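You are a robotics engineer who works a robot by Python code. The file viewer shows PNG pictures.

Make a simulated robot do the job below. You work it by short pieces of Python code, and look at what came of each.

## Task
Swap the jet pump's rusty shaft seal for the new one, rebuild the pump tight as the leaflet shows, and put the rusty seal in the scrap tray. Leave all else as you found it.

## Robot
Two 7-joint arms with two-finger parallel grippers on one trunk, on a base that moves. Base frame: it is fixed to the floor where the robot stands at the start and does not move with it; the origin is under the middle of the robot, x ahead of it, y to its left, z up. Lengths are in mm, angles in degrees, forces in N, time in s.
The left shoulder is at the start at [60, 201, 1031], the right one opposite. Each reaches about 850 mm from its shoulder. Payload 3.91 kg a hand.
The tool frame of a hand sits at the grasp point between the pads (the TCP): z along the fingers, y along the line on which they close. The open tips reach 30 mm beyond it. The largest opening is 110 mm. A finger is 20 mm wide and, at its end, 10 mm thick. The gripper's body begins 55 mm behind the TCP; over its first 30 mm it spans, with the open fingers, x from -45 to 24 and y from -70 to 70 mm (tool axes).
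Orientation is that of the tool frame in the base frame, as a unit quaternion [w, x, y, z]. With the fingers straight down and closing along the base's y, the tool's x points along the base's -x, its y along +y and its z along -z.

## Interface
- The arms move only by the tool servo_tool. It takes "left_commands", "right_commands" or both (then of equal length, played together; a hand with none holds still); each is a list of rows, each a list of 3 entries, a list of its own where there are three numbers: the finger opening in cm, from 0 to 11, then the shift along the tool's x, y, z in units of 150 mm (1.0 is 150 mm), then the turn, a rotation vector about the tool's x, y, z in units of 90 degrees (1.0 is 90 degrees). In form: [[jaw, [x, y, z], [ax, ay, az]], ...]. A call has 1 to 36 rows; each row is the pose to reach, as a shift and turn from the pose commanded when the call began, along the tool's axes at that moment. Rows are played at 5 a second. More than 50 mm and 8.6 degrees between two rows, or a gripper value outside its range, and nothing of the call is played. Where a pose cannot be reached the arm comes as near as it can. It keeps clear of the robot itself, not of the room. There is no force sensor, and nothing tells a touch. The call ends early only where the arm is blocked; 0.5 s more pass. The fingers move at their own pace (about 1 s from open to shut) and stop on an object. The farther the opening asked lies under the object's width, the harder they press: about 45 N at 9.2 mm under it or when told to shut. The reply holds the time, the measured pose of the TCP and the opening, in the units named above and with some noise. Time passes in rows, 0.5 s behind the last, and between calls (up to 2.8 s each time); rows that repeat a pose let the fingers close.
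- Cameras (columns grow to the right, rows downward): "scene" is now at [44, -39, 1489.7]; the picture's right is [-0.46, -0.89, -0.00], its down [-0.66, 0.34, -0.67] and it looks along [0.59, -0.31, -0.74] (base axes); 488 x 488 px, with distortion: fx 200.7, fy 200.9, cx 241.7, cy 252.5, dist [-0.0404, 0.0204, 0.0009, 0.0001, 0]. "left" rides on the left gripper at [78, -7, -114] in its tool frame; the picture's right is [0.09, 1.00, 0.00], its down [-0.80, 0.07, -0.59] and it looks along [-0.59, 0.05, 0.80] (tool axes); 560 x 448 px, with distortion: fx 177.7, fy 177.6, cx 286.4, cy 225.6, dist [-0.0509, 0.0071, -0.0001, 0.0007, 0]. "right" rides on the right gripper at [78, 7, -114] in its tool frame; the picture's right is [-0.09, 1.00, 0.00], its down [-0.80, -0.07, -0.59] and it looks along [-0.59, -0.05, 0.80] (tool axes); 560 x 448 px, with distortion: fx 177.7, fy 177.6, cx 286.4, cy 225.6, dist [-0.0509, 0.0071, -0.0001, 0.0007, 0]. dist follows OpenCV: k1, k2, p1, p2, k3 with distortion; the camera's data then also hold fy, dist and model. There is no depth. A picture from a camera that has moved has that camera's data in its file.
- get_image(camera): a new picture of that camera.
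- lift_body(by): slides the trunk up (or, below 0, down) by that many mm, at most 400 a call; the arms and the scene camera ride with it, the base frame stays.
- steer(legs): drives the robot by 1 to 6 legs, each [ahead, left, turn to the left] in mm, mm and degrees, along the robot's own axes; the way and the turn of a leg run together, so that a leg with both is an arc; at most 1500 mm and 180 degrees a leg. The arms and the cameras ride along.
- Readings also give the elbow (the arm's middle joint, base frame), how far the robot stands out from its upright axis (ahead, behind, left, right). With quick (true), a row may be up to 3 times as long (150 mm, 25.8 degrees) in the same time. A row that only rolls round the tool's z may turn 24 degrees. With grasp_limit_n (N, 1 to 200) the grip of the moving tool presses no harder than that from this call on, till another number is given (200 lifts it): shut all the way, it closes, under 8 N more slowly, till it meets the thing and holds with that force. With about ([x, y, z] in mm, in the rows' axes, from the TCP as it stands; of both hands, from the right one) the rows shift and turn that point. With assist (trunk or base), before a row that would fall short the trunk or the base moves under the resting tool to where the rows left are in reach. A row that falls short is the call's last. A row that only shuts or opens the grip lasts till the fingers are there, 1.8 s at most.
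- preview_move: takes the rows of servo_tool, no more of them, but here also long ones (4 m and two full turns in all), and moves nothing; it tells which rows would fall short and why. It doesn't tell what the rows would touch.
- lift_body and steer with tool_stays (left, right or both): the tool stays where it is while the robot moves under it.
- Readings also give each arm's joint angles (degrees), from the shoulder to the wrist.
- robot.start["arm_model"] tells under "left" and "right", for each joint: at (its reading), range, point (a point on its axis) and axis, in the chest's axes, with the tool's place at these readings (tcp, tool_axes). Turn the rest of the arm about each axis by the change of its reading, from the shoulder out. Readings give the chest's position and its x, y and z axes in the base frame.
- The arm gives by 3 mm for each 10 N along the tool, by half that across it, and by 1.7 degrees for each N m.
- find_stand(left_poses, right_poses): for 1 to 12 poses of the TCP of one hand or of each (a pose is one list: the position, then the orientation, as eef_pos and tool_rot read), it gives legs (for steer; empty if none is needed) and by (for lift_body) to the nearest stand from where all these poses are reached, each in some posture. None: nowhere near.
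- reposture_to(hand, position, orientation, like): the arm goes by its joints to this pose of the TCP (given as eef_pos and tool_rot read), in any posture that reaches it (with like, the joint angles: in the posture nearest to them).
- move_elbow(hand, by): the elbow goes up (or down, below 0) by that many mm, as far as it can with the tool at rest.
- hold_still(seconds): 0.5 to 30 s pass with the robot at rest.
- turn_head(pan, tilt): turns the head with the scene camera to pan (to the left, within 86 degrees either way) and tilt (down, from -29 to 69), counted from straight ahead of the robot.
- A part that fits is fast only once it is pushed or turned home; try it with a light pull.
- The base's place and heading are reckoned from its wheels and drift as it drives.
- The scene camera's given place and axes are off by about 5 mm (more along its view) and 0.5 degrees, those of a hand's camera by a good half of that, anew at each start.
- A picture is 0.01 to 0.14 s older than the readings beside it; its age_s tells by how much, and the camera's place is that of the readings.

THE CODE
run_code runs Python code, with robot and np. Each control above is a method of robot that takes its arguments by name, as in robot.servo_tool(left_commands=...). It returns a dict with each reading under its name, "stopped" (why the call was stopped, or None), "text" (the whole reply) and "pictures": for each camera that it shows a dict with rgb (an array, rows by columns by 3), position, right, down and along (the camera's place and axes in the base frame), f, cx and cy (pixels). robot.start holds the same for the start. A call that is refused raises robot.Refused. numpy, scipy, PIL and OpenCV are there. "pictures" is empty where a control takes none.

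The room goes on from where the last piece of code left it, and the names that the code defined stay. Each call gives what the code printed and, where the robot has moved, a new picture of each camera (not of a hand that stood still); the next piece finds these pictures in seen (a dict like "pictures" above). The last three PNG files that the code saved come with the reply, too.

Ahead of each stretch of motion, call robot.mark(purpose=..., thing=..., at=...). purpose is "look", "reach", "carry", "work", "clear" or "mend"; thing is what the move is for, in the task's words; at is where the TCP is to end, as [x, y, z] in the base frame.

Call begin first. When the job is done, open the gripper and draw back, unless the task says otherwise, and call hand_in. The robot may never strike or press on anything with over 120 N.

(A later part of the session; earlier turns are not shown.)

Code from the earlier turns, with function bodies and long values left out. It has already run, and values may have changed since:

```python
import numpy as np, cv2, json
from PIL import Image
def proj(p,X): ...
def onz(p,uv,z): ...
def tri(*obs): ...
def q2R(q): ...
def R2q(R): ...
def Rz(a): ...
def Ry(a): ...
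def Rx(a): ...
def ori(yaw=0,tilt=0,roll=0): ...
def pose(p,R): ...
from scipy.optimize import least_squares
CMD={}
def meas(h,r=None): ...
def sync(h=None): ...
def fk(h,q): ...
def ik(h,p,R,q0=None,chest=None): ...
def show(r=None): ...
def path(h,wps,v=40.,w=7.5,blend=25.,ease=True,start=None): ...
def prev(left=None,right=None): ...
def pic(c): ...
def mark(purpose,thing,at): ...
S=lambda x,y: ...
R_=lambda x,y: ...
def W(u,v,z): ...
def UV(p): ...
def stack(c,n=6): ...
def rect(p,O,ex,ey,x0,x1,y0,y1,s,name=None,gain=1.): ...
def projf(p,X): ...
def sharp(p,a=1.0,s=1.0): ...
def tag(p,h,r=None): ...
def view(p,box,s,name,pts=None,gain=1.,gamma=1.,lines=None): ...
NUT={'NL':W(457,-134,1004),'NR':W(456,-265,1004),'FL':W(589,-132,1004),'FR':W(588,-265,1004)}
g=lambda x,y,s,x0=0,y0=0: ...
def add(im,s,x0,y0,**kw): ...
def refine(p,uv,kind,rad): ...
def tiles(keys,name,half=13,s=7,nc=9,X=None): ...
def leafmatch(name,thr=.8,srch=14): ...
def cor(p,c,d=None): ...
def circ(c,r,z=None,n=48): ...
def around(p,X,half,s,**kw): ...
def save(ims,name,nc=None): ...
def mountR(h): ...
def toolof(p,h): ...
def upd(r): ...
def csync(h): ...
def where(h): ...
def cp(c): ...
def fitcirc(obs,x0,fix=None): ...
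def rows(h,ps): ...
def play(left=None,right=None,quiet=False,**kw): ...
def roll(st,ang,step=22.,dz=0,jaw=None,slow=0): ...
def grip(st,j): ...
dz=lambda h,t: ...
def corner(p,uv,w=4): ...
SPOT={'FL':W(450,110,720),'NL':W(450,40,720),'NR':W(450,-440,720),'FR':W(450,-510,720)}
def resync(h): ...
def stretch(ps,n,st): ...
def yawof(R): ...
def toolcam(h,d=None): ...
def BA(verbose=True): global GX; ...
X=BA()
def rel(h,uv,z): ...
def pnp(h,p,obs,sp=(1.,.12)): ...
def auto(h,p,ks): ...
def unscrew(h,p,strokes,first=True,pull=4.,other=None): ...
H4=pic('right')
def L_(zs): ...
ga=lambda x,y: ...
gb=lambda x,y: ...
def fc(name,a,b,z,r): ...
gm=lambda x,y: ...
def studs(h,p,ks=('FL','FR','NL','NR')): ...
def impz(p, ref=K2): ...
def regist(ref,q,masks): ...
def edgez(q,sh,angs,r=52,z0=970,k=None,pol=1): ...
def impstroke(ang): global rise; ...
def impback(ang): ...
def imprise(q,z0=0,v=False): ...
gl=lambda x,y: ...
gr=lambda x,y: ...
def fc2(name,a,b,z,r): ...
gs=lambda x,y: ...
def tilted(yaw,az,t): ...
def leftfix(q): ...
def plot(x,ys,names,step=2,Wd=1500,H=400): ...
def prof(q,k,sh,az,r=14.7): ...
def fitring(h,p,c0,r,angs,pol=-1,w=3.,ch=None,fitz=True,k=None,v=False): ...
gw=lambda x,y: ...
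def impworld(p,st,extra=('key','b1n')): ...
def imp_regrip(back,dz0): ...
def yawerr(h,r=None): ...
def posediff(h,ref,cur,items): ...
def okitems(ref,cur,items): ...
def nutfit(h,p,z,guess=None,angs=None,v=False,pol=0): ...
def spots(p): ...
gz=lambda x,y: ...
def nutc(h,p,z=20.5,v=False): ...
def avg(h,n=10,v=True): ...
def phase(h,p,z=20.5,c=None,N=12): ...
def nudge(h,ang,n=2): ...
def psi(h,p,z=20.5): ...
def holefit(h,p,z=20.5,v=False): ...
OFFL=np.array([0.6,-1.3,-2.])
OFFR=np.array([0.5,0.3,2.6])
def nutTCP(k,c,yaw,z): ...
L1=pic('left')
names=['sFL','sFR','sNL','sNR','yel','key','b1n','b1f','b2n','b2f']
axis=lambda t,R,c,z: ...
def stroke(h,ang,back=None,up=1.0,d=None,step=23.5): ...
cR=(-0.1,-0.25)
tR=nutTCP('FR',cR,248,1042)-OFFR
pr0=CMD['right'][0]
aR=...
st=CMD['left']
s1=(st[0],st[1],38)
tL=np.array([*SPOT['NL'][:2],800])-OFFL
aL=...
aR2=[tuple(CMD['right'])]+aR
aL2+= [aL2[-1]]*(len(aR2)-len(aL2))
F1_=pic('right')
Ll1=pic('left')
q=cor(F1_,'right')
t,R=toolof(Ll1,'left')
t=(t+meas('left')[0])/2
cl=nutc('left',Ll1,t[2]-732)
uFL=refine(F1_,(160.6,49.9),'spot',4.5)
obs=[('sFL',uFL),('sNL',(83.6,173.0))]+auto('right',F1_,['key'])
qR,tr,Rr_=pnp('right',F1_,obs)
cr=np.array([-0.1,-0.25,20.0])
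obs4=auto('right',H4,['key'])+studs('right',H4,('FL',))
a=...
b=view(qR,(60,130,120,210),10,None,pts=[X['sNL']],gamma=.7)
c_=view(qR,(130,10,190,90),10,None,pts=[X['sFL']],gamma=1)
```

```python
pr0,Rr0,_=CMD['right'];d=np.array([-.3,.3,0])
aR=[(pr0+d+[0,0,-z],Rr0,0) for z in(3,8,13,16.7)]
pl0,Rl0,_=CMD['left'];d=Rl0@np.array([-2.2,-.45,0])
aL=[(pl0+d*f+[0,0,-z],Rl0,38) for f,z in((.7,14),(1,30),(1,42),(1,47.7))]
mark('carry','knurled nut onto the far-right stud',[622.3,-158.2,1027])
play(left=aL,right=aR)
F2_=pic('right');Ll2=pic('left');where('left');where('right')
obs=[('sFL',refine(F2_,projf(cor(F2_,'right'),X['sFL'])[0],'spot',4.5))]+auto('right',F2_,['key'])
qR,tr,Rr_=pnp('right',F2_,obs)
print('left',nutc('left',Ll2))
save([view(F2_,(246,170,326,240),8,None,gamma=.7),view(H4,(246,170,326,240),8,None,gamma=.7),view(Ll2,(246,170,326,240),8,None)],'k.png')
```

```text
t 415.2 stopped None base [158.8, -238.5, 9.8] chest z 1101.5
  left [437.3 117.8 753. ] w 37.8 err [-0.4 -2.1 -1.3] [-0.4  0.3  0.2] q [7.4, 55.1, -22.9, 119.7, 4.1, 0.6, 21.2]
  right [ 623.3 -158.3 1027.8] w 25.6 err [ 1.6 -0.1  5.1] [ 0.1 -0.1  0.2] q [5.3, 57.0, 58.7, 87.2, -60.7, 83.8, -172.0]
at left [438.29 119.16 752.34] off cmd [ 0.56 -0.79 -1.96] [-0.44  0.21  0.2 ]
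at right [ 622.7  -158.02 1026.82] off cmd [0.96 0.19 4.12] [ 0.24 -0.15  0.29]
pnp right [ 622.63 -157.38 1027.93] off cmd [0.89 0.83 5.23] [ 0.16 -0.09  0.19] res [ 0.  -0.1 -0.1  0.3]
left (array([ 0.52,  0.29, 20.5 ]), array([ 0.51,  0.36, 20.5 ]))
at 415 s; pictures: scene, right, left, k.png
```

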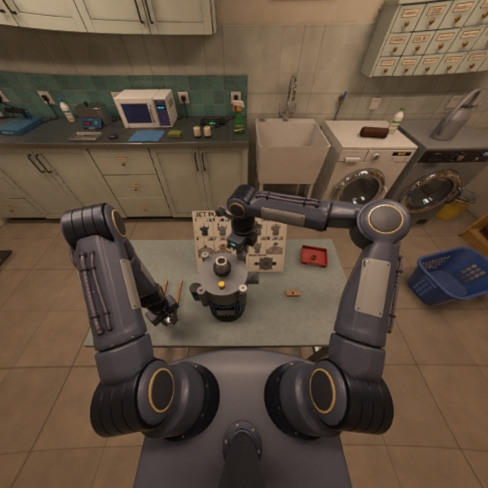

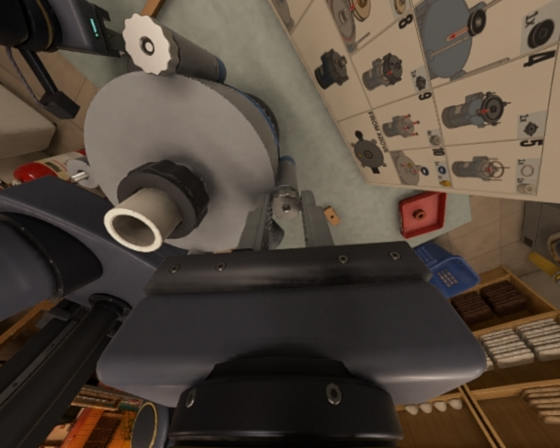

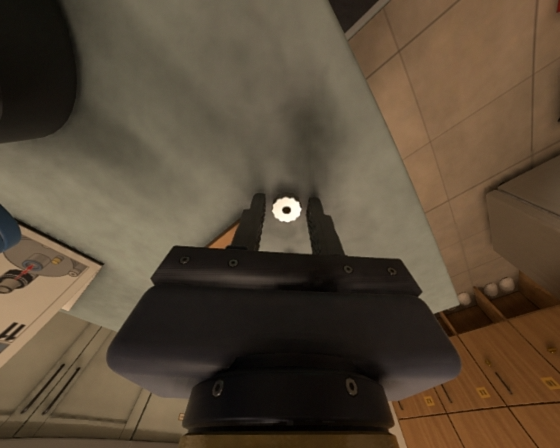

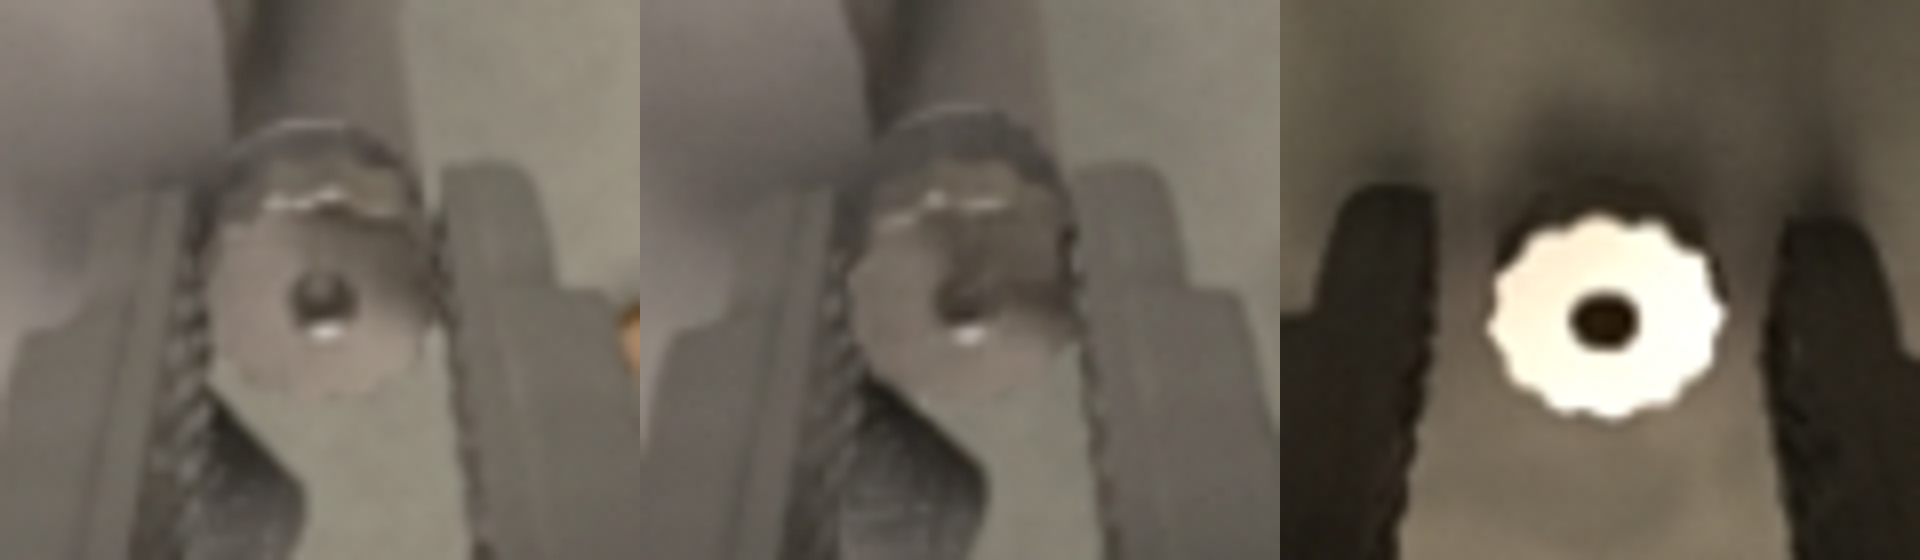

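```python
a=roll(CMD['right'],-396,step=23.5,slow=2,dz=-0.3)
prev(right=a)
mark('work','far-right knurled nut',[622.3,-158.2,1026])
play(right=a,left=grip(CMD['left'],0))
F3_=pic('right');where('right');Ll3=pic('left');where('left')
print(yawerr('right'),'left',nutc('left',Ll3))
save([view(F2_,(246,170,326,240),8,None,gamma=.7),view(F3_,(246,170,326,240),8,None,gamma=.7),view(Ll3,(246,170,326,240),8,None)],'k.png')
```

```text
every row is in reach
t 419.6 stopped None base [158.8, -238.6, 9.8] chest z 1100.4
  left [438.6 118.8 752.2] w 25.6 err [ 0.9 -1.1 -2.1] [-0.5  0.2  0.2] q [7.3, 55.0, -22.9, 119.8, 4.2, 0.8, 21.2]
  right [ 621.5 -157.3 1026.4] w 25.6 err [-0.2  0.9  4. ] [-0.1 -0.   0.3] q [-56.0, 49.4, -42.6, 86.9, 14.3, 61.7, 172.8]
at right [ 622.98 -157.75 1026.6 ] off cmd [1.24 0.46 4.2 ] [-0.06  0.05  0.27]
at left [438.55 117.88 751.58] off cmd [ 0.82 -2.06 -2.72] [-0.44  0.3   0.1 ]
[0.27 0.27] left (array([-0.38,  0.29, 20.5 ]), array([-0.46,  0.34, 20.5 ]))
at 420 s; pictures: scene, right, left, k.png
```

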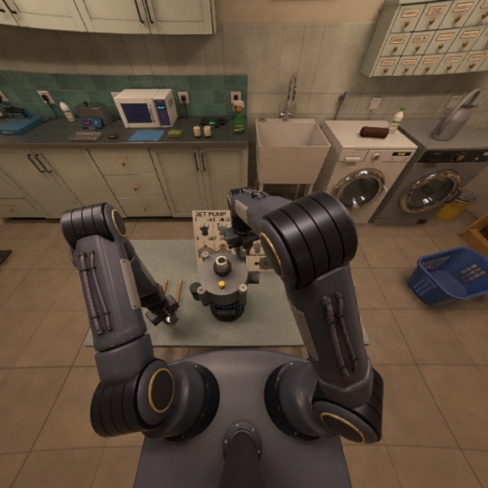

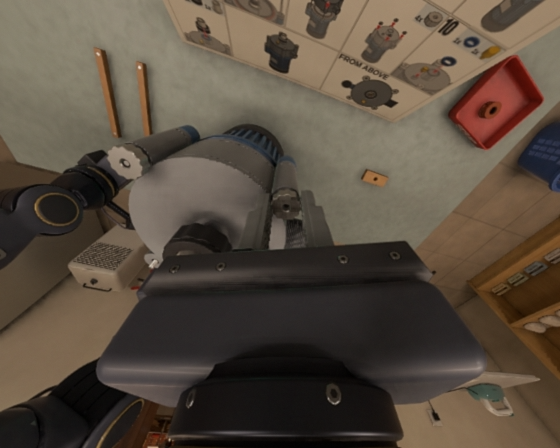

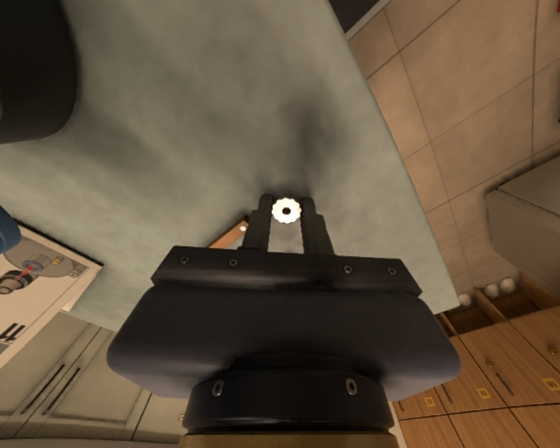

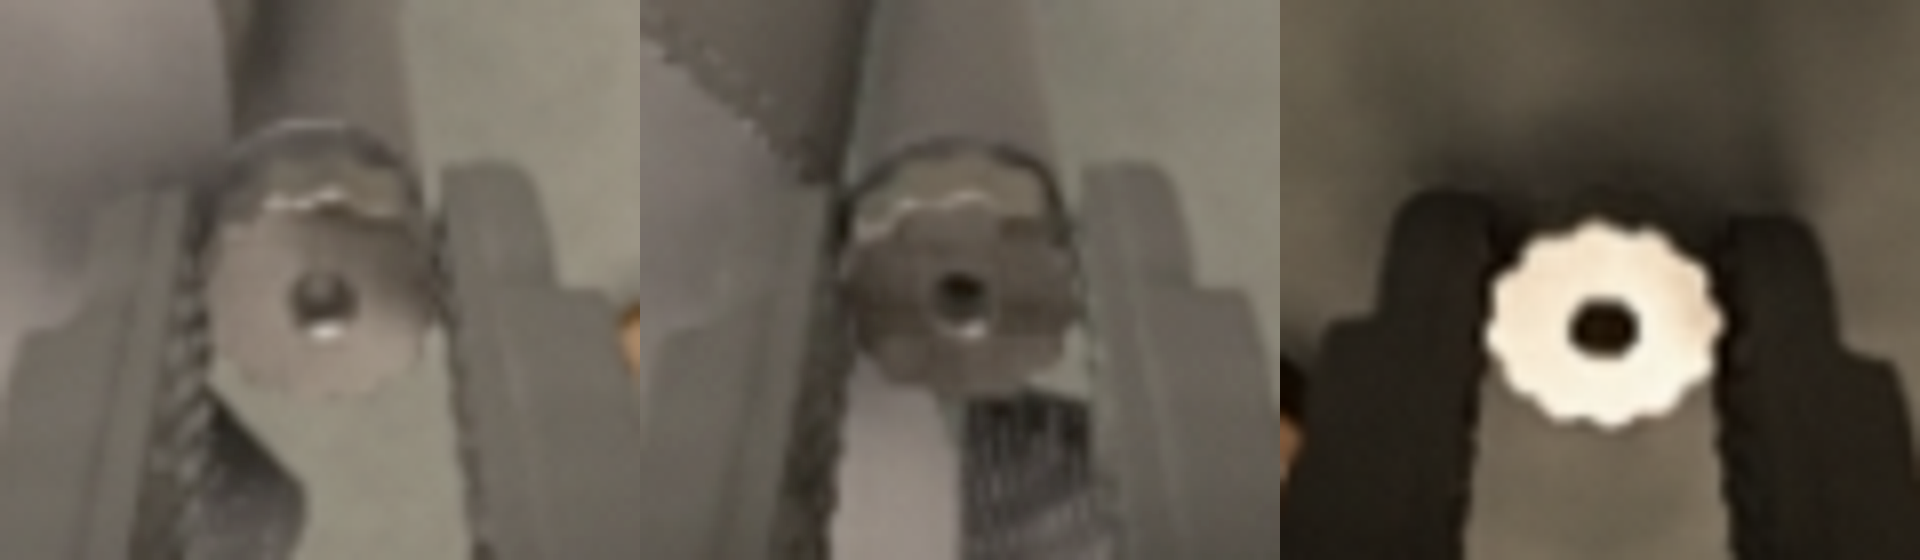

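```python
st=CMD['right'];p=st[0]+[0,0,1.0];R=st[1]
a=[(st[0],R,36),(p,R,36)];a+=roll(a[-1],396,step=23.8)
play(right=a)
F4_=pic('right');where('right');print(nutfit('right',F4_,20.5))
save([view(F3_,(246,170,326,240),8,None,gamma=.7),view(F4_,(246,170,326,240),8,None,gamma=.7)],'k.png')
```

```text
t 424.9 stopped None base [158.8, -238.6, 9.8] chest z 1099.9
  left [438.6 118.7 752.3] w 25.6 err [ 0.9 -1.2 -2. ] [-0.5  0.4  0.2] q [7.3, 54.9, -23.0, 119.9, 4.2, 0.8, 21.2]
  right [ 620.8 -158.6 1026.1] w 35.7 err [-0.9 -0.4  2.7] [-0.1  0.1 -0.2] q [4.4, 55.8, 56.7, 87.1, -59.0, 82.9, -172.5]
at right [ 622.71 -158.71 1026.54] off cmd [ 0.97 -0.5   3.14] [-0.1   0.02 -0.01]
[ 0.92 -0.14 20.5 ]
at 425 s; pictures: scene, right, k.png
```

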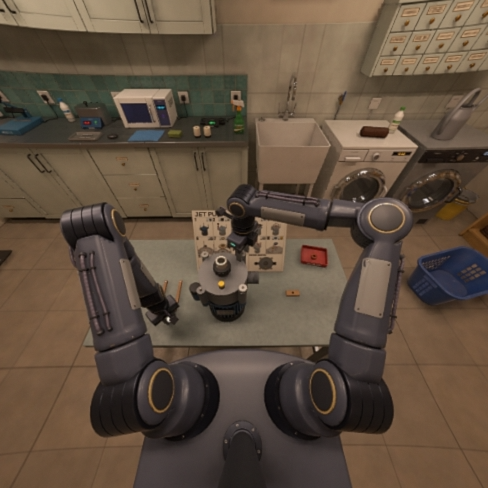

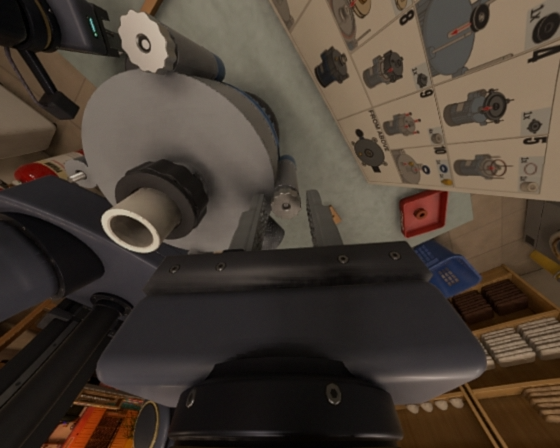

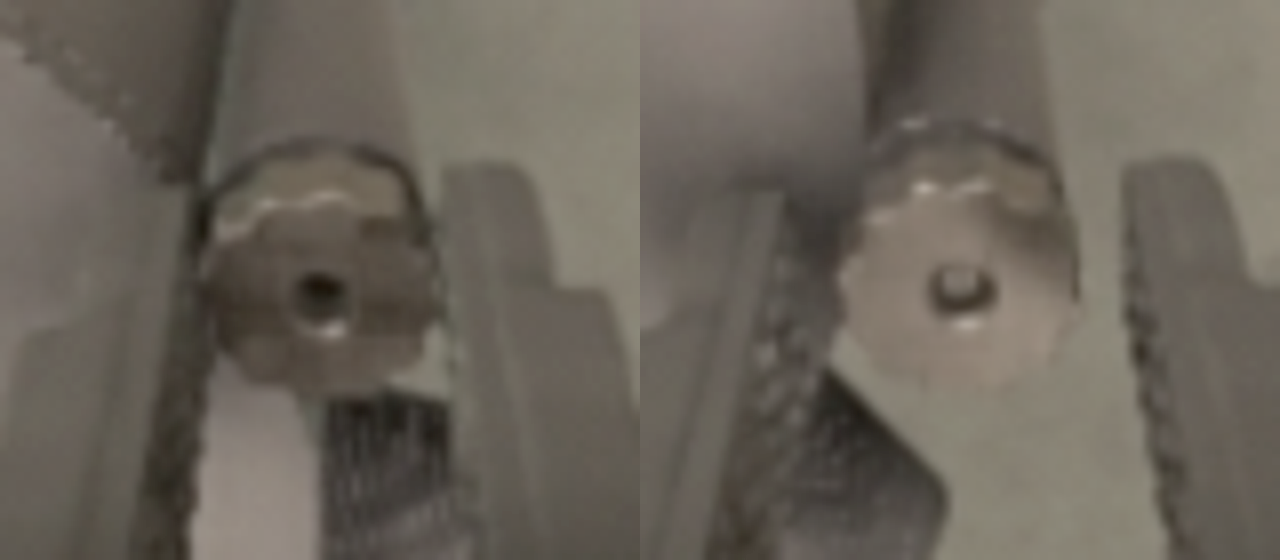

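```python
F5_=stroke('right',396,396,up=0.5)
F6_=pic('right');where('right');print(nutfit('right',F6_,20.5))
save([view(F5_,(246,170,326,240),8,None,gamma=.7),view(F6_,(246,170,326,240),8,None,gamma=.7)],'k.png')
```

```text
stroke 429.5 None [ 622.  -159.  1025.4] w 23.8 err [ 0.26 -0.79  3.1 ] yawerr [-0.06 -0.01] [-56.2, 49.5, -42.8, 87.1, 14.5, 61.7, 172.9]
t 434.4 stopped None base [158.8, -238.6, 9.8] chest z 1099.7
  left [439.1 118.5 752.6] w 25.6 err [ 1.4 -1.4 -1.7] [-0.4  0.3  0.2] q [7.3, 54.9, -22.9, 119.9, 4.2, 0.8, 21.2]
  right [ 622.2 -158.3 1024.7] w 35.9 err [ 0.5 -0.1  1.9] [-0.5 -0.3 -0. ] q [3.9, 55.8, 56.1, 87.0, -59.2, 82.8, -172.5]
at right [ 623.73 -157.29 1025.26] off cmd [1.99 0.92 2.46] [-0.49 -0.23  0.01]
[ 0.23 -1.6  20.5 ]
at 434 s; pictures: scene, k.png
```

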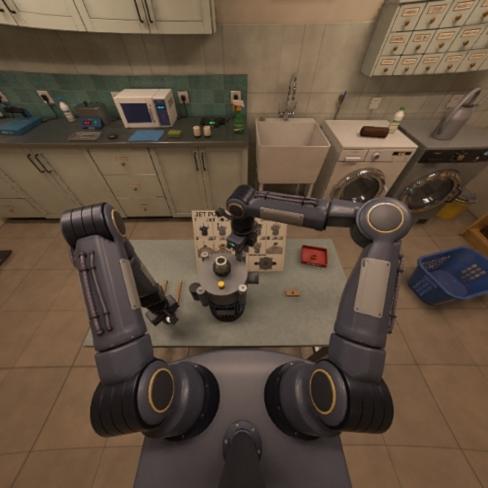

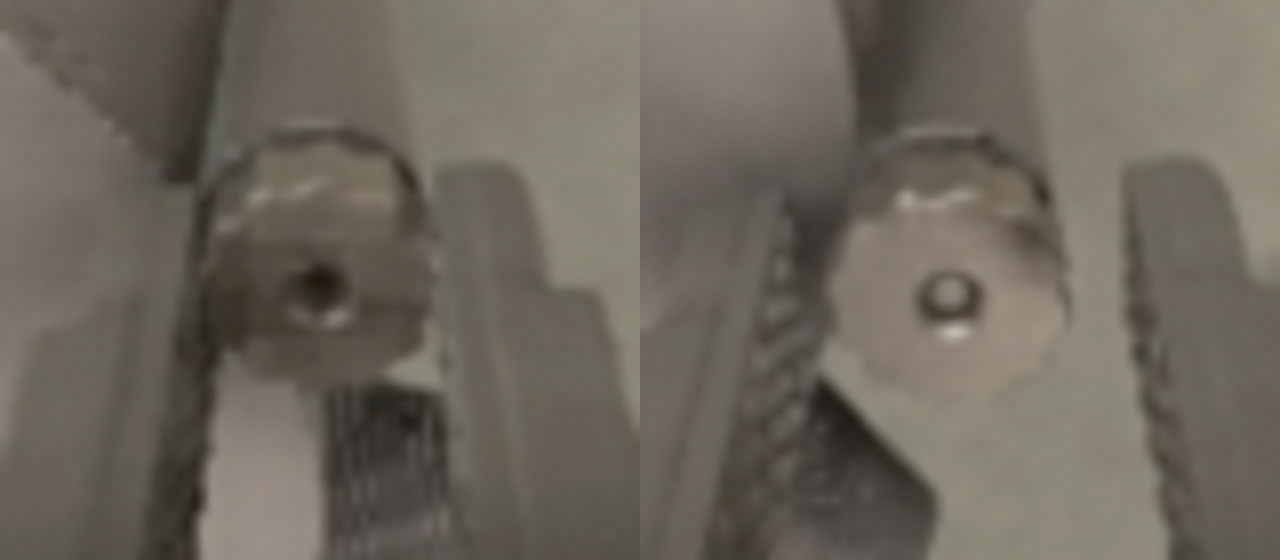

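```python
d=CMD['right'][1]@np.array([0,-1.1,0])
F7_=stroke('right',297,d=d)
print(psi('right',F7_),*holefit('right',F7_))
F8_=nudge('right',50,3);print(psi('right',F8_))
F9_=nudge('right',49,3);print(psi('right',F9_))
save([view(q,(246,170,326,240),8,None,gamma=.8) for q in(F7_,F8_,F9_)],'k.png')
```

```text
stroke 438.3 None [ 622.3 -157.3 1025.4] w 24.1 err [1.58 0.5  3.43] yawerr [0.07 0.08] [-30.4, 42.0, -1.4, 87.2, -19.0, 62.2, 98.7]
(np.float64(20.5), np.float64(-48.9), np.float64(-9.4), np.float64(8.7)) [  0.49  -0.09   3.85   1.99   1.57 193.79  -1.64  -0.5   47.75 202.92
   0.42] 6.8
nudge 439.3 None [ 622.4 -157.3 1025.4] w 24.1 err [1.68 0.5  3.56] yawerr [0.4 0.4] phase (np.float64(-9.0), np.float64(2.4)) yaw -99 [-37.5, 42.5, -12.2, 87.2, -11.0, 60.8, 142.6]
(np.float64(0.4), np.float64(-98.6), np.float64(-9.0), np.float64(2.4))
nudge 440.5 None [ 622.4 -157.4 1025.4] w 24.1 err [1.68 0.4  3.7 ] yawerr [0.77 0.72] phase (np.float64(-7.0), np.float64(0.6)) yaw -148 [-56.1, 49.5, -42.5, 87.2, 14.2, 61.3, 172.5]
(np.float64(9.7), np.float64(-147.3), np.float64(-7.0), np.float64(0.6))
at 441 s; pictures: scene, right, k.png
```

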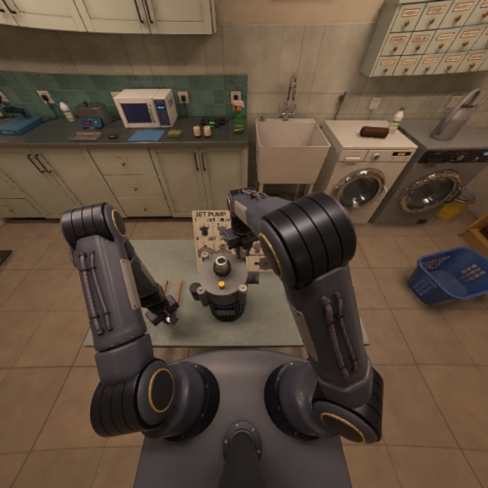

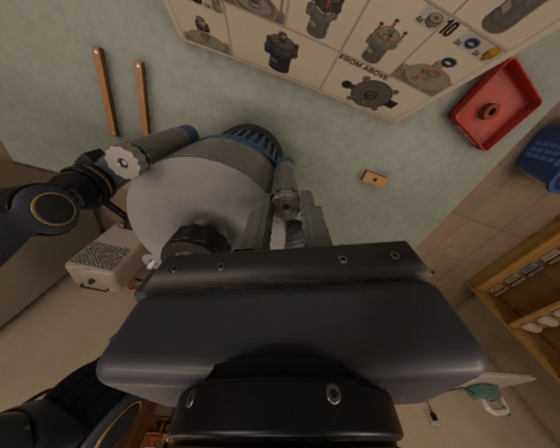

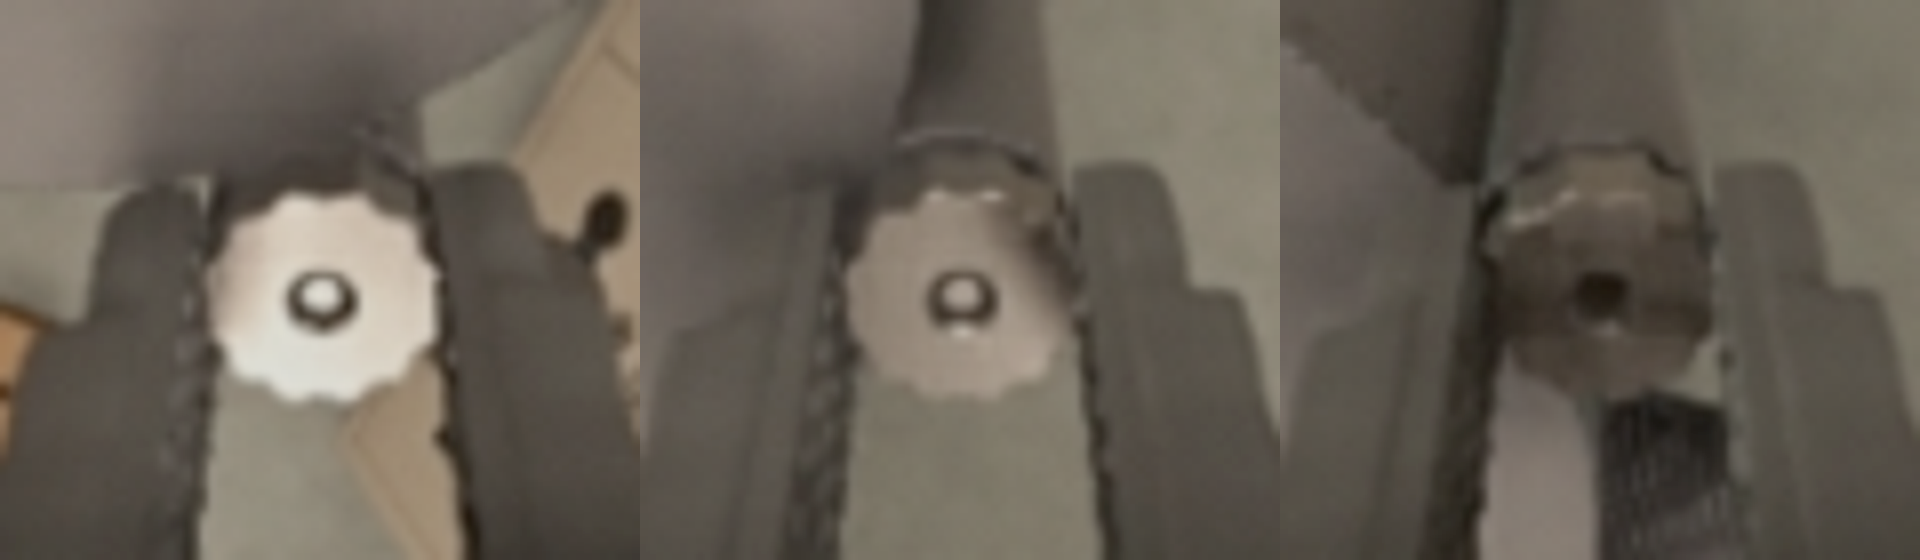

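```python
a=grip(CMD['right'],36);a+=roll(a[-1],95,step=23.8);play(right=a,quiet=True)
F10_=pic('right');e0=yawerr('right');print('free',e0,psi('right',F10_),*holefit('right',F10_),nutfit('right',F10_,20.5))
F11_=stroke('right',45,step=15);print(psi('right',F11_))
save([view(q,(246,170,326,240),8,None,gamma=.8) for q in(F7_,F10_,F11_)],'k.png')
```

```text
free [0.28 0.32] (np.float64(12.5), np.float64(-52.7), np.float64(-5.2), np.float64(10.5)) [  0.55  -0.01   3.76   2.06   1.3  202.84  -1.17  -0.64  34.66 213.11
   0.56] 4.5 [-0.7   0.36 20.5 ]
stroke 443.8 None [ 622.4 -156.9 1025. ] w 24.0 err [1.68 0.9  3.42] yawerr [1.11 1.12] [-51.0, 46.6, -33.6, 87.2, 6.3, 60.2, 128.0]
(np.float64(3.4), np.float64(-96.9), np.float64(-10.3), np.float64(3.1))
at 444 s; pictures: scene, right, k.png
```

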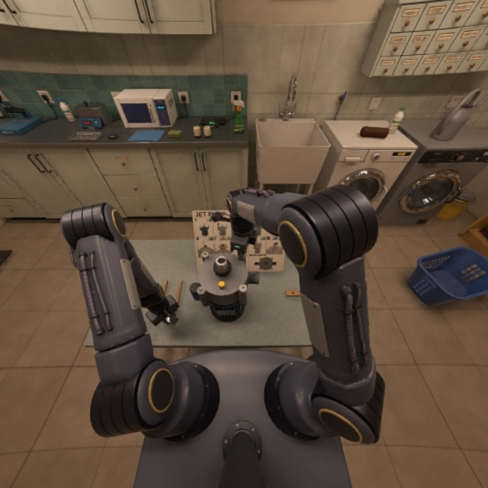

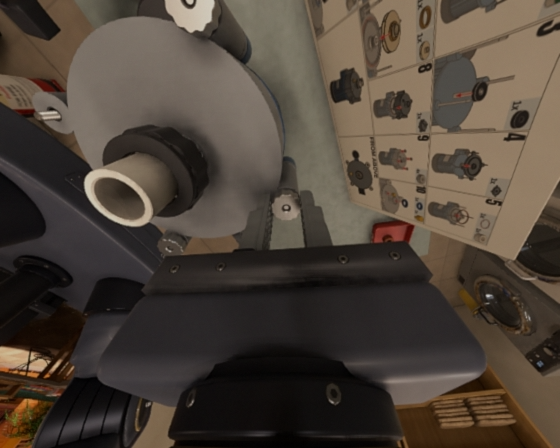

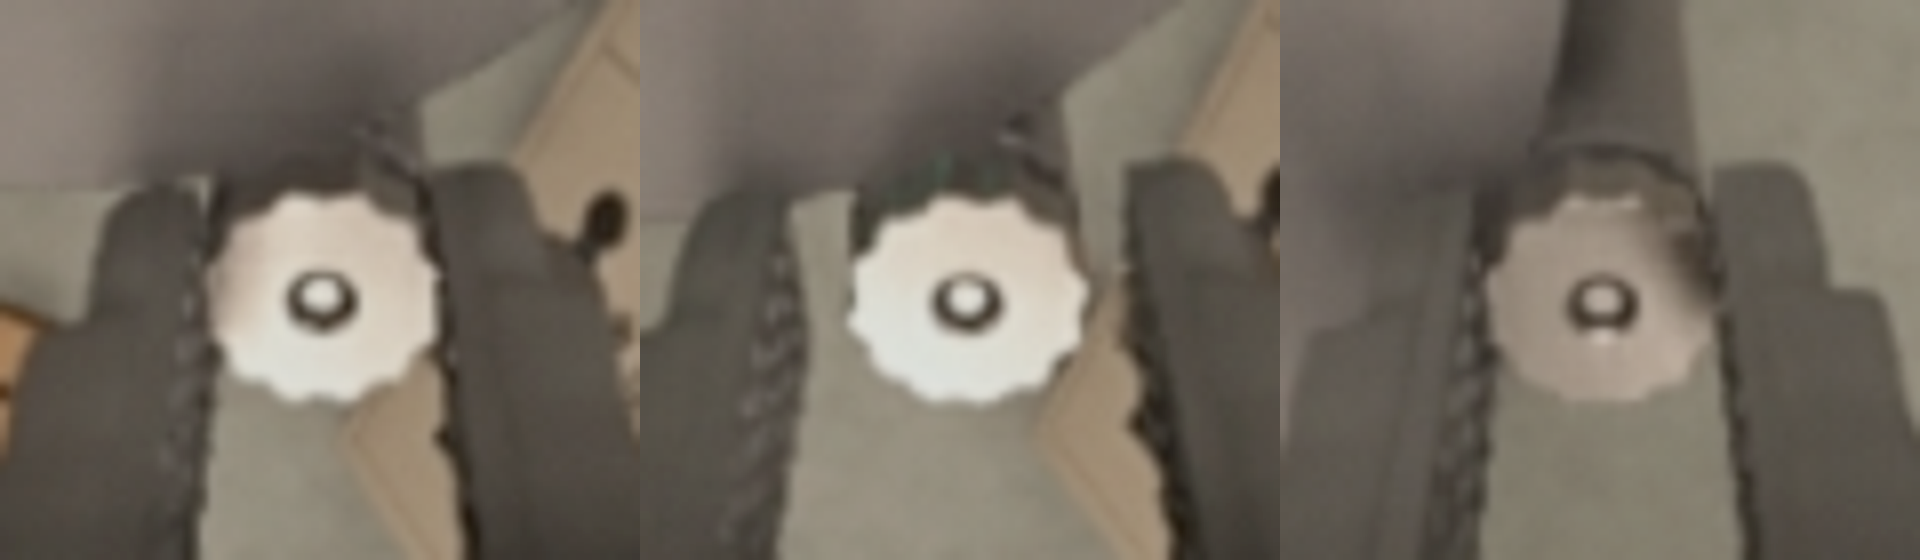

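```python
ims=[]
for n in ('K5','M1','M2','P2','P3','F7_','F10_','F8_','F11_','K6','M3','M4'):
    q=globals()[n];h='right';x,rms=holefit(h,q);u=projf(toolcam(h),nutfit(h,q,20.5))[0]
    print(n,round(yawof(toolof(q,h)[1])),x,rms,u.round(2),q.get('age_s'))
    x0,y0=int(round(u[0]))-8,int(round(u[1]))-8
    im=np.array(Image.fromarray(q['rgb'][y0:y0+16,x0:x0+16]).resize((320,320),Image.NEAREST));cv2.putText(im,n,(5,25),0,.9,(0,255,0),2);ims.append(im)
save(ims,'k.png',6)
```

```text
K5 -55 [  0.58  -0.11   3.86   2.02   1.52 207.78  -1.71  -0.31  42.05 220.16
   0.51] 5.6 [285.83 207.52] 0.101
M1 -43 [  0.59  -0.07   3.83   2.08   1.5  185.08  -1.58  -0.8   30.3  195.83
   0.47] 5.3 [285.82 207.15] 0.091
M2 -63 [  0.5   -0.05   3.85   2.03   1.45 189.94  -1.32   0.45  42.84 193.71
   0.48] 6.3 [285.83 207.01] 0.089
P2 -48 [  0.52  -0.1    3.87   2.04   1.49 198.28  -1.61  -0.74  38.68 210.2
   0.48] 4.8 [285.76 207.01] 0.078
P3 -48 [  0.57  -0.03   3.88   2.1    1.5  193.56  -1.53  -0.63  36.35 203.54
   0.49] 4.6 [285.73 207.07] 0.077
F7_ -49 [  0.49  -0.09   3.85   1.99   1.57 193.79  -1.64  -0.5   47.75 202.92
   0.42] 6.8 [285.91 207.69] 0.079
F10_ -53 [  0.55  -0.01   3.76   2.06   1.3  202.84  -1.17  -0.64  34.66 213.11
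   0.56] 4.5 [286.49 208.04] 0.103
F8_ -99 [  0.39   0.02   3.69   1.89   1.08 117.72  -1.59   0.    46.68 138.18
   0.37] 12.1 [285.79 207.25] 0.091
F11_ -97 [  0.48   0.01   3.65   1.96   0.94 130.59  -1.52   0.31  42.64 150.47
   0.44] 12.8 [285.86 207.96] 0.084
K6 -91 [  0.44  -0.12   3.64   1.93   1.07 119.94  -1.28   0.62  35.15 134.64
   0.45] 10.5 [285.91 207.05] 0.083
M3 -83 [  0.4    0.04   3.77   1.98   1.3  157.22  -1.17   2.2   44.68 168.68
   0.46] 9.5 [285.62 206.11] 0.088
M4 -96 [  0.4   -0.05   3.57   1.91   0.9  112.93  -1.76  -0.12  42.7  130.11
   0.38] 12.7 [285.89 206.04] 0.088
at 444 s; pictures: k.png
```

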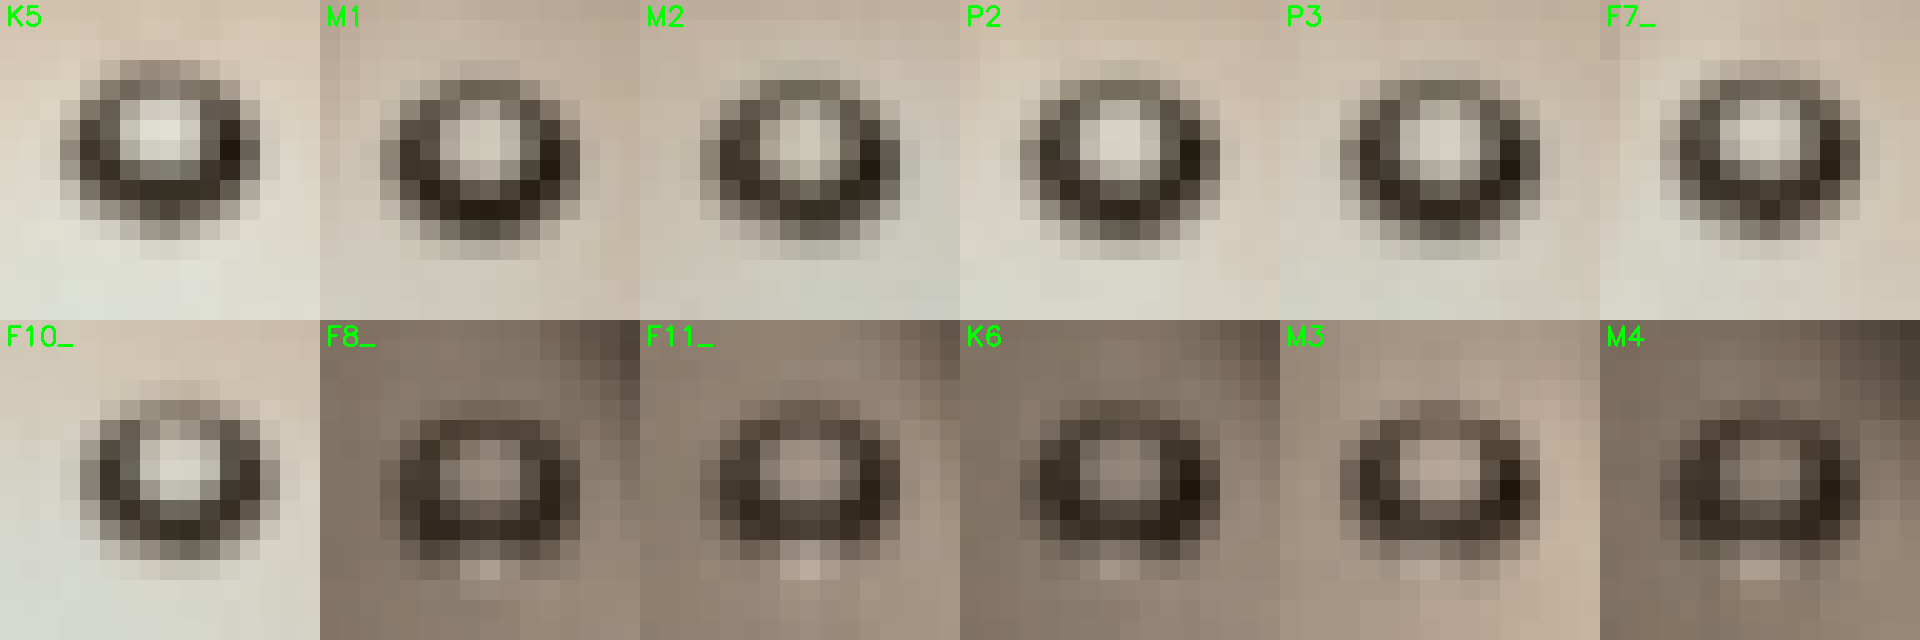

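```python
def crops(lst,s=9,r=26):
    ims=[]
    for n,h,k in lst:
        q=cor(globals()[n],h);u=projf(q,NUT[k])[0];d=q['position']-NUT[k]
        print(n,k,u.round(),round(np.linalg.norm(d)),round(np.degrees(np.arctan2(np.hypot(*d[:2]),d[2]))))
        im=view(q,(round(u[0])-r,round(u[1])-r,round(u[0])+r,round(u[1])+r),s,None,gamma=.85);cv2.putText(im,n+' '+k,(5,25),0,.9,(0,255,0),2);ims.append(im)
    return ims
save(crops([('E1','right','FR'),('E1','right','NL'),('E2','right','FR'),('E2','right','NL'),('E3','right','FR'),('E3','right','NL'),('F1_','right','FL'),('F2_','right','FL'),('F4_','right','FL'),('F3_','right','FL'),('F9_','right','FL'),('F8_','right','FL')]),'k.png',4)
```

```text
E1 FR [426.  32.] 154 31
E1 NL [119. 110.] 170 39
E2 FR [445. 122.] 180 39
E2 NL [166.  30.] 158 28
E3 FR [443. 119.] 185 39
E3 NL [173.  29.] 162 27
F1_ FL [160.  50.] 171 29
F2_ FL [146.  45.] 159 32
F4_ FL [143.  44.] 158 32
F3_ FL [125. 164.] 188 44
F9_ FL [121. 165.] 186 45
F8_ FL [181.   0.] 149 27
at 444 s; pictures: k.png
```

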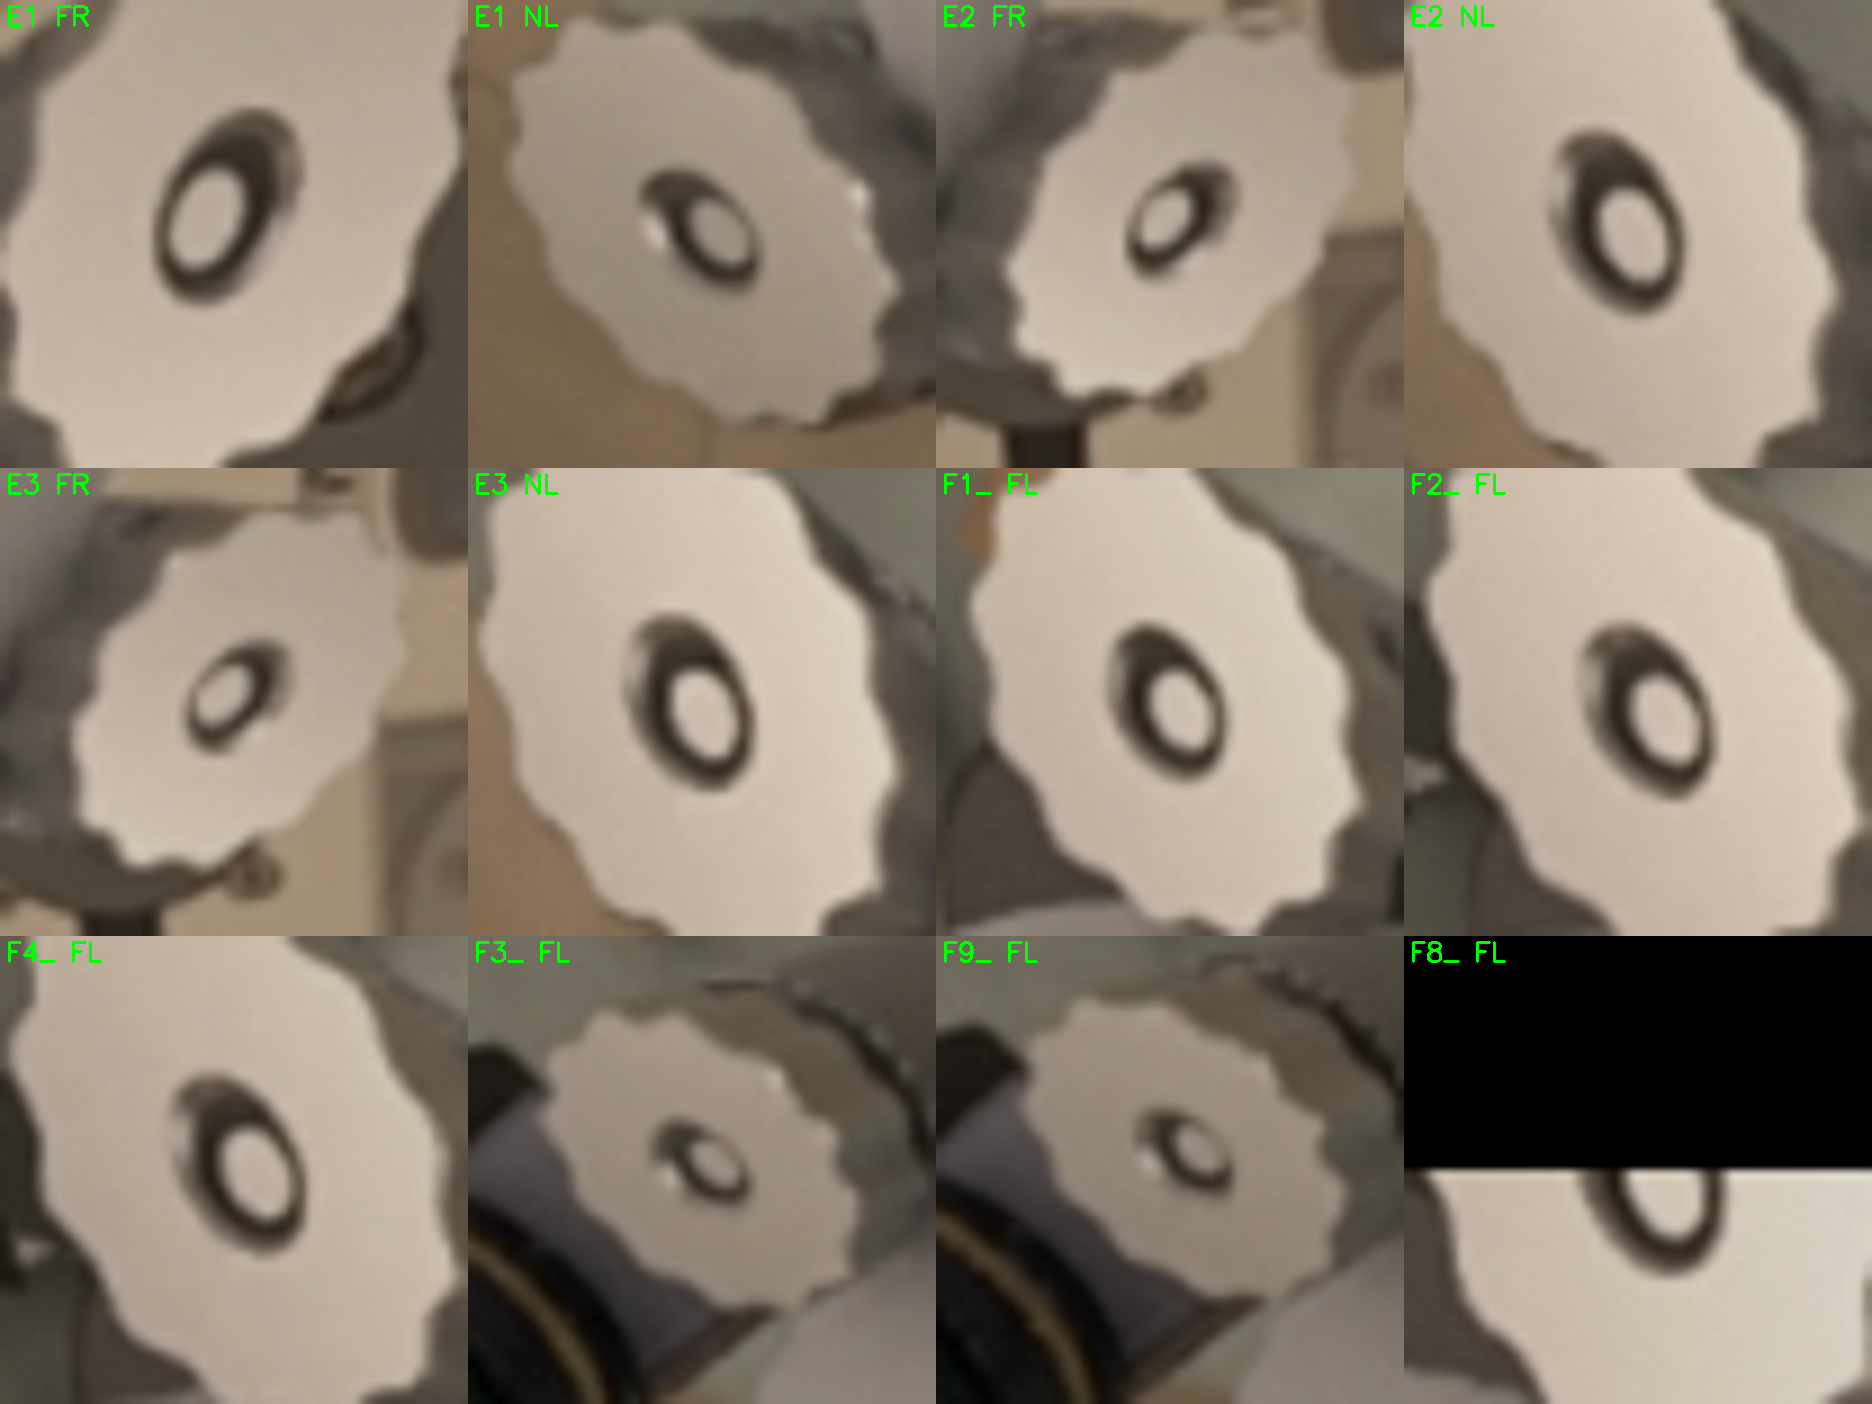

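```python
def depth(p,h,k,show_=None):
    q=cor(p,h);G=p['rgb'].astype(np.float32).mean(2);z=1004.1
    def samp(c,rs,an):
        P=np.stack([c[0]+rs[:,None]*np.cos(an),c[1]+rs[:,None]*np.sin(an),np.full((len(rs),len(an)),z)],-1)
        u=projf(q,P.reshape(-1,3)).reshape(len(rs),len(an),2).astype(np.float32)
        ok=((u[...,0]>1)&(u[...,0]<558)&(u[...,1]>1)&(u[...,1]<446)).all(0)
        return cv2.remap(G,u[...,0],u[...,1],cv2.INTER_CUBIC),ok
    u=refine(p,projf(q,NUT[k])[0],'dark',9);c=onz(q,u,z)[:2]
    v=q['position']-np.r_[c,z];dirv=v[:2]/np.hypot(*v[:2]);tan=np.hypot(*v[:2])/v[2];a0=np.arctan2(dirv[1],dirv[0])
    def edges(c,r0,r1,an,pol):
        rs=np.arange(r0,r1,.03);S,ok=samp(c,rs,an);D=cv2.GaussianBlur(np.gradient(S,axis=0),(1,0),0,sigmaY=4)*pol
        W=np.clip(D-.6*D.max(0),0,None);re=(W*rs[:,None]).sum(0)/(W.sum(0)+1e-9)
        return np.c_[c[0]+re*np.cos(an),c[1]+re*np.sin(an)][ok],D.max(0)[ok]
    def cfit(P,c,r):
        s=least_squares(lambda x:np.linalg.norm(P-x[:2],axis=1)-x[2],[*c,r],loss='soft_l1',f_scale=.05);return s.x,s.fun.std()
    an=np.radians(np.arange(0,360,5.))
    cs=c+dirv*.8
    for it in range(4):
        P,_=edges(cs,1.0,2.6,an,-1);x,sd=cfit(P,cs,2);cs=x[:2]
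    ch=cs-dirv*1.1*tan;anh=a0+np.radians(np.arange(-125,126,5.))
    for it in range(4):
        P,_=edges(ch,3.1,4.7,anh,1);xh,sdh=cfit(P,ch,3.9);ch=xh[:2]
    co=ch.copy();ano=np.radians(np.arange(0,360,1.5))
    for it in range(3):
        P,w=edges(co,10.8,14.3,ano,-1);m=w>.35*np.percentile(w,80);P=P[m]
        def f(y):
            d=P-y[:2];a=np.arctan2(d[:,1],d[:,0]);return np.hypot(*d.T)-(y[2]+y[3]*np.cos(12*a)+y[4]*np.sin(12*a)+y[5]*np.cos(24*a)+y[6]*np.sin(24*a))
        s=least_squares(f,[*co,12.4,0,0,0,0],loss='soft_l1',f_scale=.08);co=s.x[:2]
    per=np.array([-dirv[1],dirv[0]])
    return 'depth by bore %.2f (side %.2f)  by outline %.2f (side %.2f) | r stud %.2f bore %.2f out %.2f sd %.2f %.2f %.2f psi %.1f'%((cs-ch)@dirv/tan,(cs-ch)@per,(cs-co)@dirv/tan,(cs-co)@per,x[2],xh[2],s.x[2],sd,sdh,np.median(abs(s.fun)),np.degrees(np.arctan2(s.x[4],s.x[3]))/12%30)
for n,h,k in [('E1','right','FR'),('E1','right','NL'),('E2','right','FR'),('E2','right','NL'),('E3','right','FR'),('E3','right','NL'),('F1_','right','FL'),('F2_','right','FL'),('F4_','right','FL'),('F6_','right','FL'),('F3_','right','FL'),('F9_','right','FL')]:
    print(n,k,depth(globals()[n],h,k))
```

```text
E1 FR depth by bore 1.76 (side 0.02)  by outline 1.80 (side 0.06) | r stud 2.03 bore 4.05 out 12.53 sd 0.04 0.22 0.06 psi 25.4
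E1 NL depth by bore 0.95 (side -0.24)  by outline 1.39 (side -0.09) | r stud 1.90 bore 3.67 out 12.43 sd 0.06 0.15 0.14 psi 25.6
E2 FR depth by bore 1.20 (side 0.08)  by outline 1.58 (side 0.27) | r stud 1.88 bore 3.98 out 12.86 sd 0.07 0.22 0.14 psi 24.8
E2 NL depth by bore 1.82 (side -0.06)  by outline 1.65 (side -0.09) | r stud 2.04 bore 4.05 out 12.49 sd 0.06 0.06 0.06 psi 25.3
E3 FR depth by bore 1.34 (side 0.03)  by outline 1.60 (side 0.27) | r stud 2.00 bore 3.99 out 12.83 sd 0.09 0.19 0.12 psi 25.4
E3 NL depth by bore 1.76 (side -0.07)  by outline 1.67 (side -0.07) | r stud 2.02 bore 3.99 out 12.44 sd 0.04 0.07 0.04 psi 25.2
F1_ FL depth by bore 1.66 (side -0.08)  by outline 1.60 (side -0.02) | r stud 2.04 bore 4.00 out 12.48 sd 0.05 0.08 0.05 psi 8.1
F2_ FL depth by bore 1.63 (side -0.07)  by outline 1.69 (side -0.00) | r stud 2.02 bore 3.99 out 12.42 sd 0.05 0.08 0.05 psi 8.3
F4_ FL depth by bore 1.62 (side -0.06)  by outline 1.60 (side -0.03) | r stud 2.03 bore 4.03 out 12.47 sd 0.07 0.06 0.06 psi 8.2
F6_ FL depth by bore 1.59 (side -0.07)  by outline 1.67 (side -0.01) | r stud 2.03 bore 3.99 out 12.48 sd 0.05 0.09 0.07 psi 8.1
F3_ FL depth by bore 0.71 (side -0.38)  by outline 1.31 (side -0.07) | r stud 1.86 bore 3.71 out 12.54 sd 0.12 0.15 0.12 psi 8.1
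F9_ FL depth by bore 0.63 (side -0.24)  by outline 1.41 (side -0.04) | r stud 1.73 bore 3.62 out 12.41 sd 0.16 0.17 0.13 psi 8.4
at 444 s; pictures: none, as the robot has not moved
```

```python
for n,h,k,ang in [('K5','right','NR',1065),('M0','right','NR',1134),('M1','right','NR',1154),('M2','right','NR',1174),('M3','right','NR',1191),('P1','right','NR',1238),('P2','right','NR',1254),('P3','right','NR',1254),('F7_','right','FR',1089),('F10_','right','FR',1188),('L7','left','FL',1063),('L11','left','FL',1167),('L12','left','FL',1232),('C4','left','FL',-466),('K2','right','NR',380),('K4','right','NR',760),('K6','right','NR',1101),('M4','right','NR',1191),('F4_','right','FR',396),('F6_','right','FR',792),('F8_','right','FR',1139),('F11_','right','FR',1227)]:
    print(n,k,ang,round(yawof(toolof(globals()[n],h)[1])),depth(globals()[n],h,k))
```

```text
K5 NR 1065 -55 depth by bore 0.96 (side 0.02)  by outline 1.25 (side 0.01) | r stud 1.83 bore 3.84 out 12.49 sd 0.10 0.10 0.10 psi 7.8
M0 NR 1134 -24 depth by bore 0.91 (side 0.01)  by outline 1.31 (side 0.18) | r stud 1.90 bore 3.86 out 12.49 sd 0.10 0.07 0.13 psi 29.5
M1 NR 1154 -43 depth by bore 1.01 (side 0.03)  by outline 1.35 (side 0.05) | r stud 1.94 bore 3.92 out 12.56 sd 0.09 0.09 0.11 psi 9.8
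M2 NR 1174 -63 depth by bore 1.16 (side 0.02)  by outline 1.38 (side 0.06) | r stud 1.90 bore 3.91 out 12.51 sd 0.10 0.10 0.10 psi 20.0
M3 NR 1191 -83 depth by bore 1.14 (side -0.00)  by outline 1.24 (side 0.03) | r stud 1.84 bore 3.92 out 12.62 sd 0.11 0.12 0.11 psi 3.7
numpy/_core/_methods.py:222: RuntimeWarning: Degrees of freedom <= 0 for slice
  ret = _var(a, axis=axis, dtype=dtype, out=out, ddof=ddof,
numpy/_core/_methods.py:180: RuntimeWarning: invalid value encountered in divide
  arrmean = um.true_divide(arrmean, div, out=arrmean,
numpy/_core/_methods.py:214: RuntimeWarning: invalid value encountered in scalar divide
  ret = ret.dtype.type(ret / rcount)
Traceback (most recent call last):
  File "code153", line 3, in <module>
    print(n,k,ang,round(yawof(toolof(globals()[n],h)[1])),depth(globals()[n],h,k))
                                                          ~~~~~^^^^^^^^^^^^^^^^^^
  File "code152", line 26, in depth
    P,w=edges(co,10.8,14.3,ano,-1);m=w>.35*np.percentile(w,80);P=P[m]
                                           ~~~~~~~~~~~~~^^^^^^
IndexError: index -1 is out of bounds for axis 0 with size 0
at 444 s; pictures: none, as the robot has not moved
```

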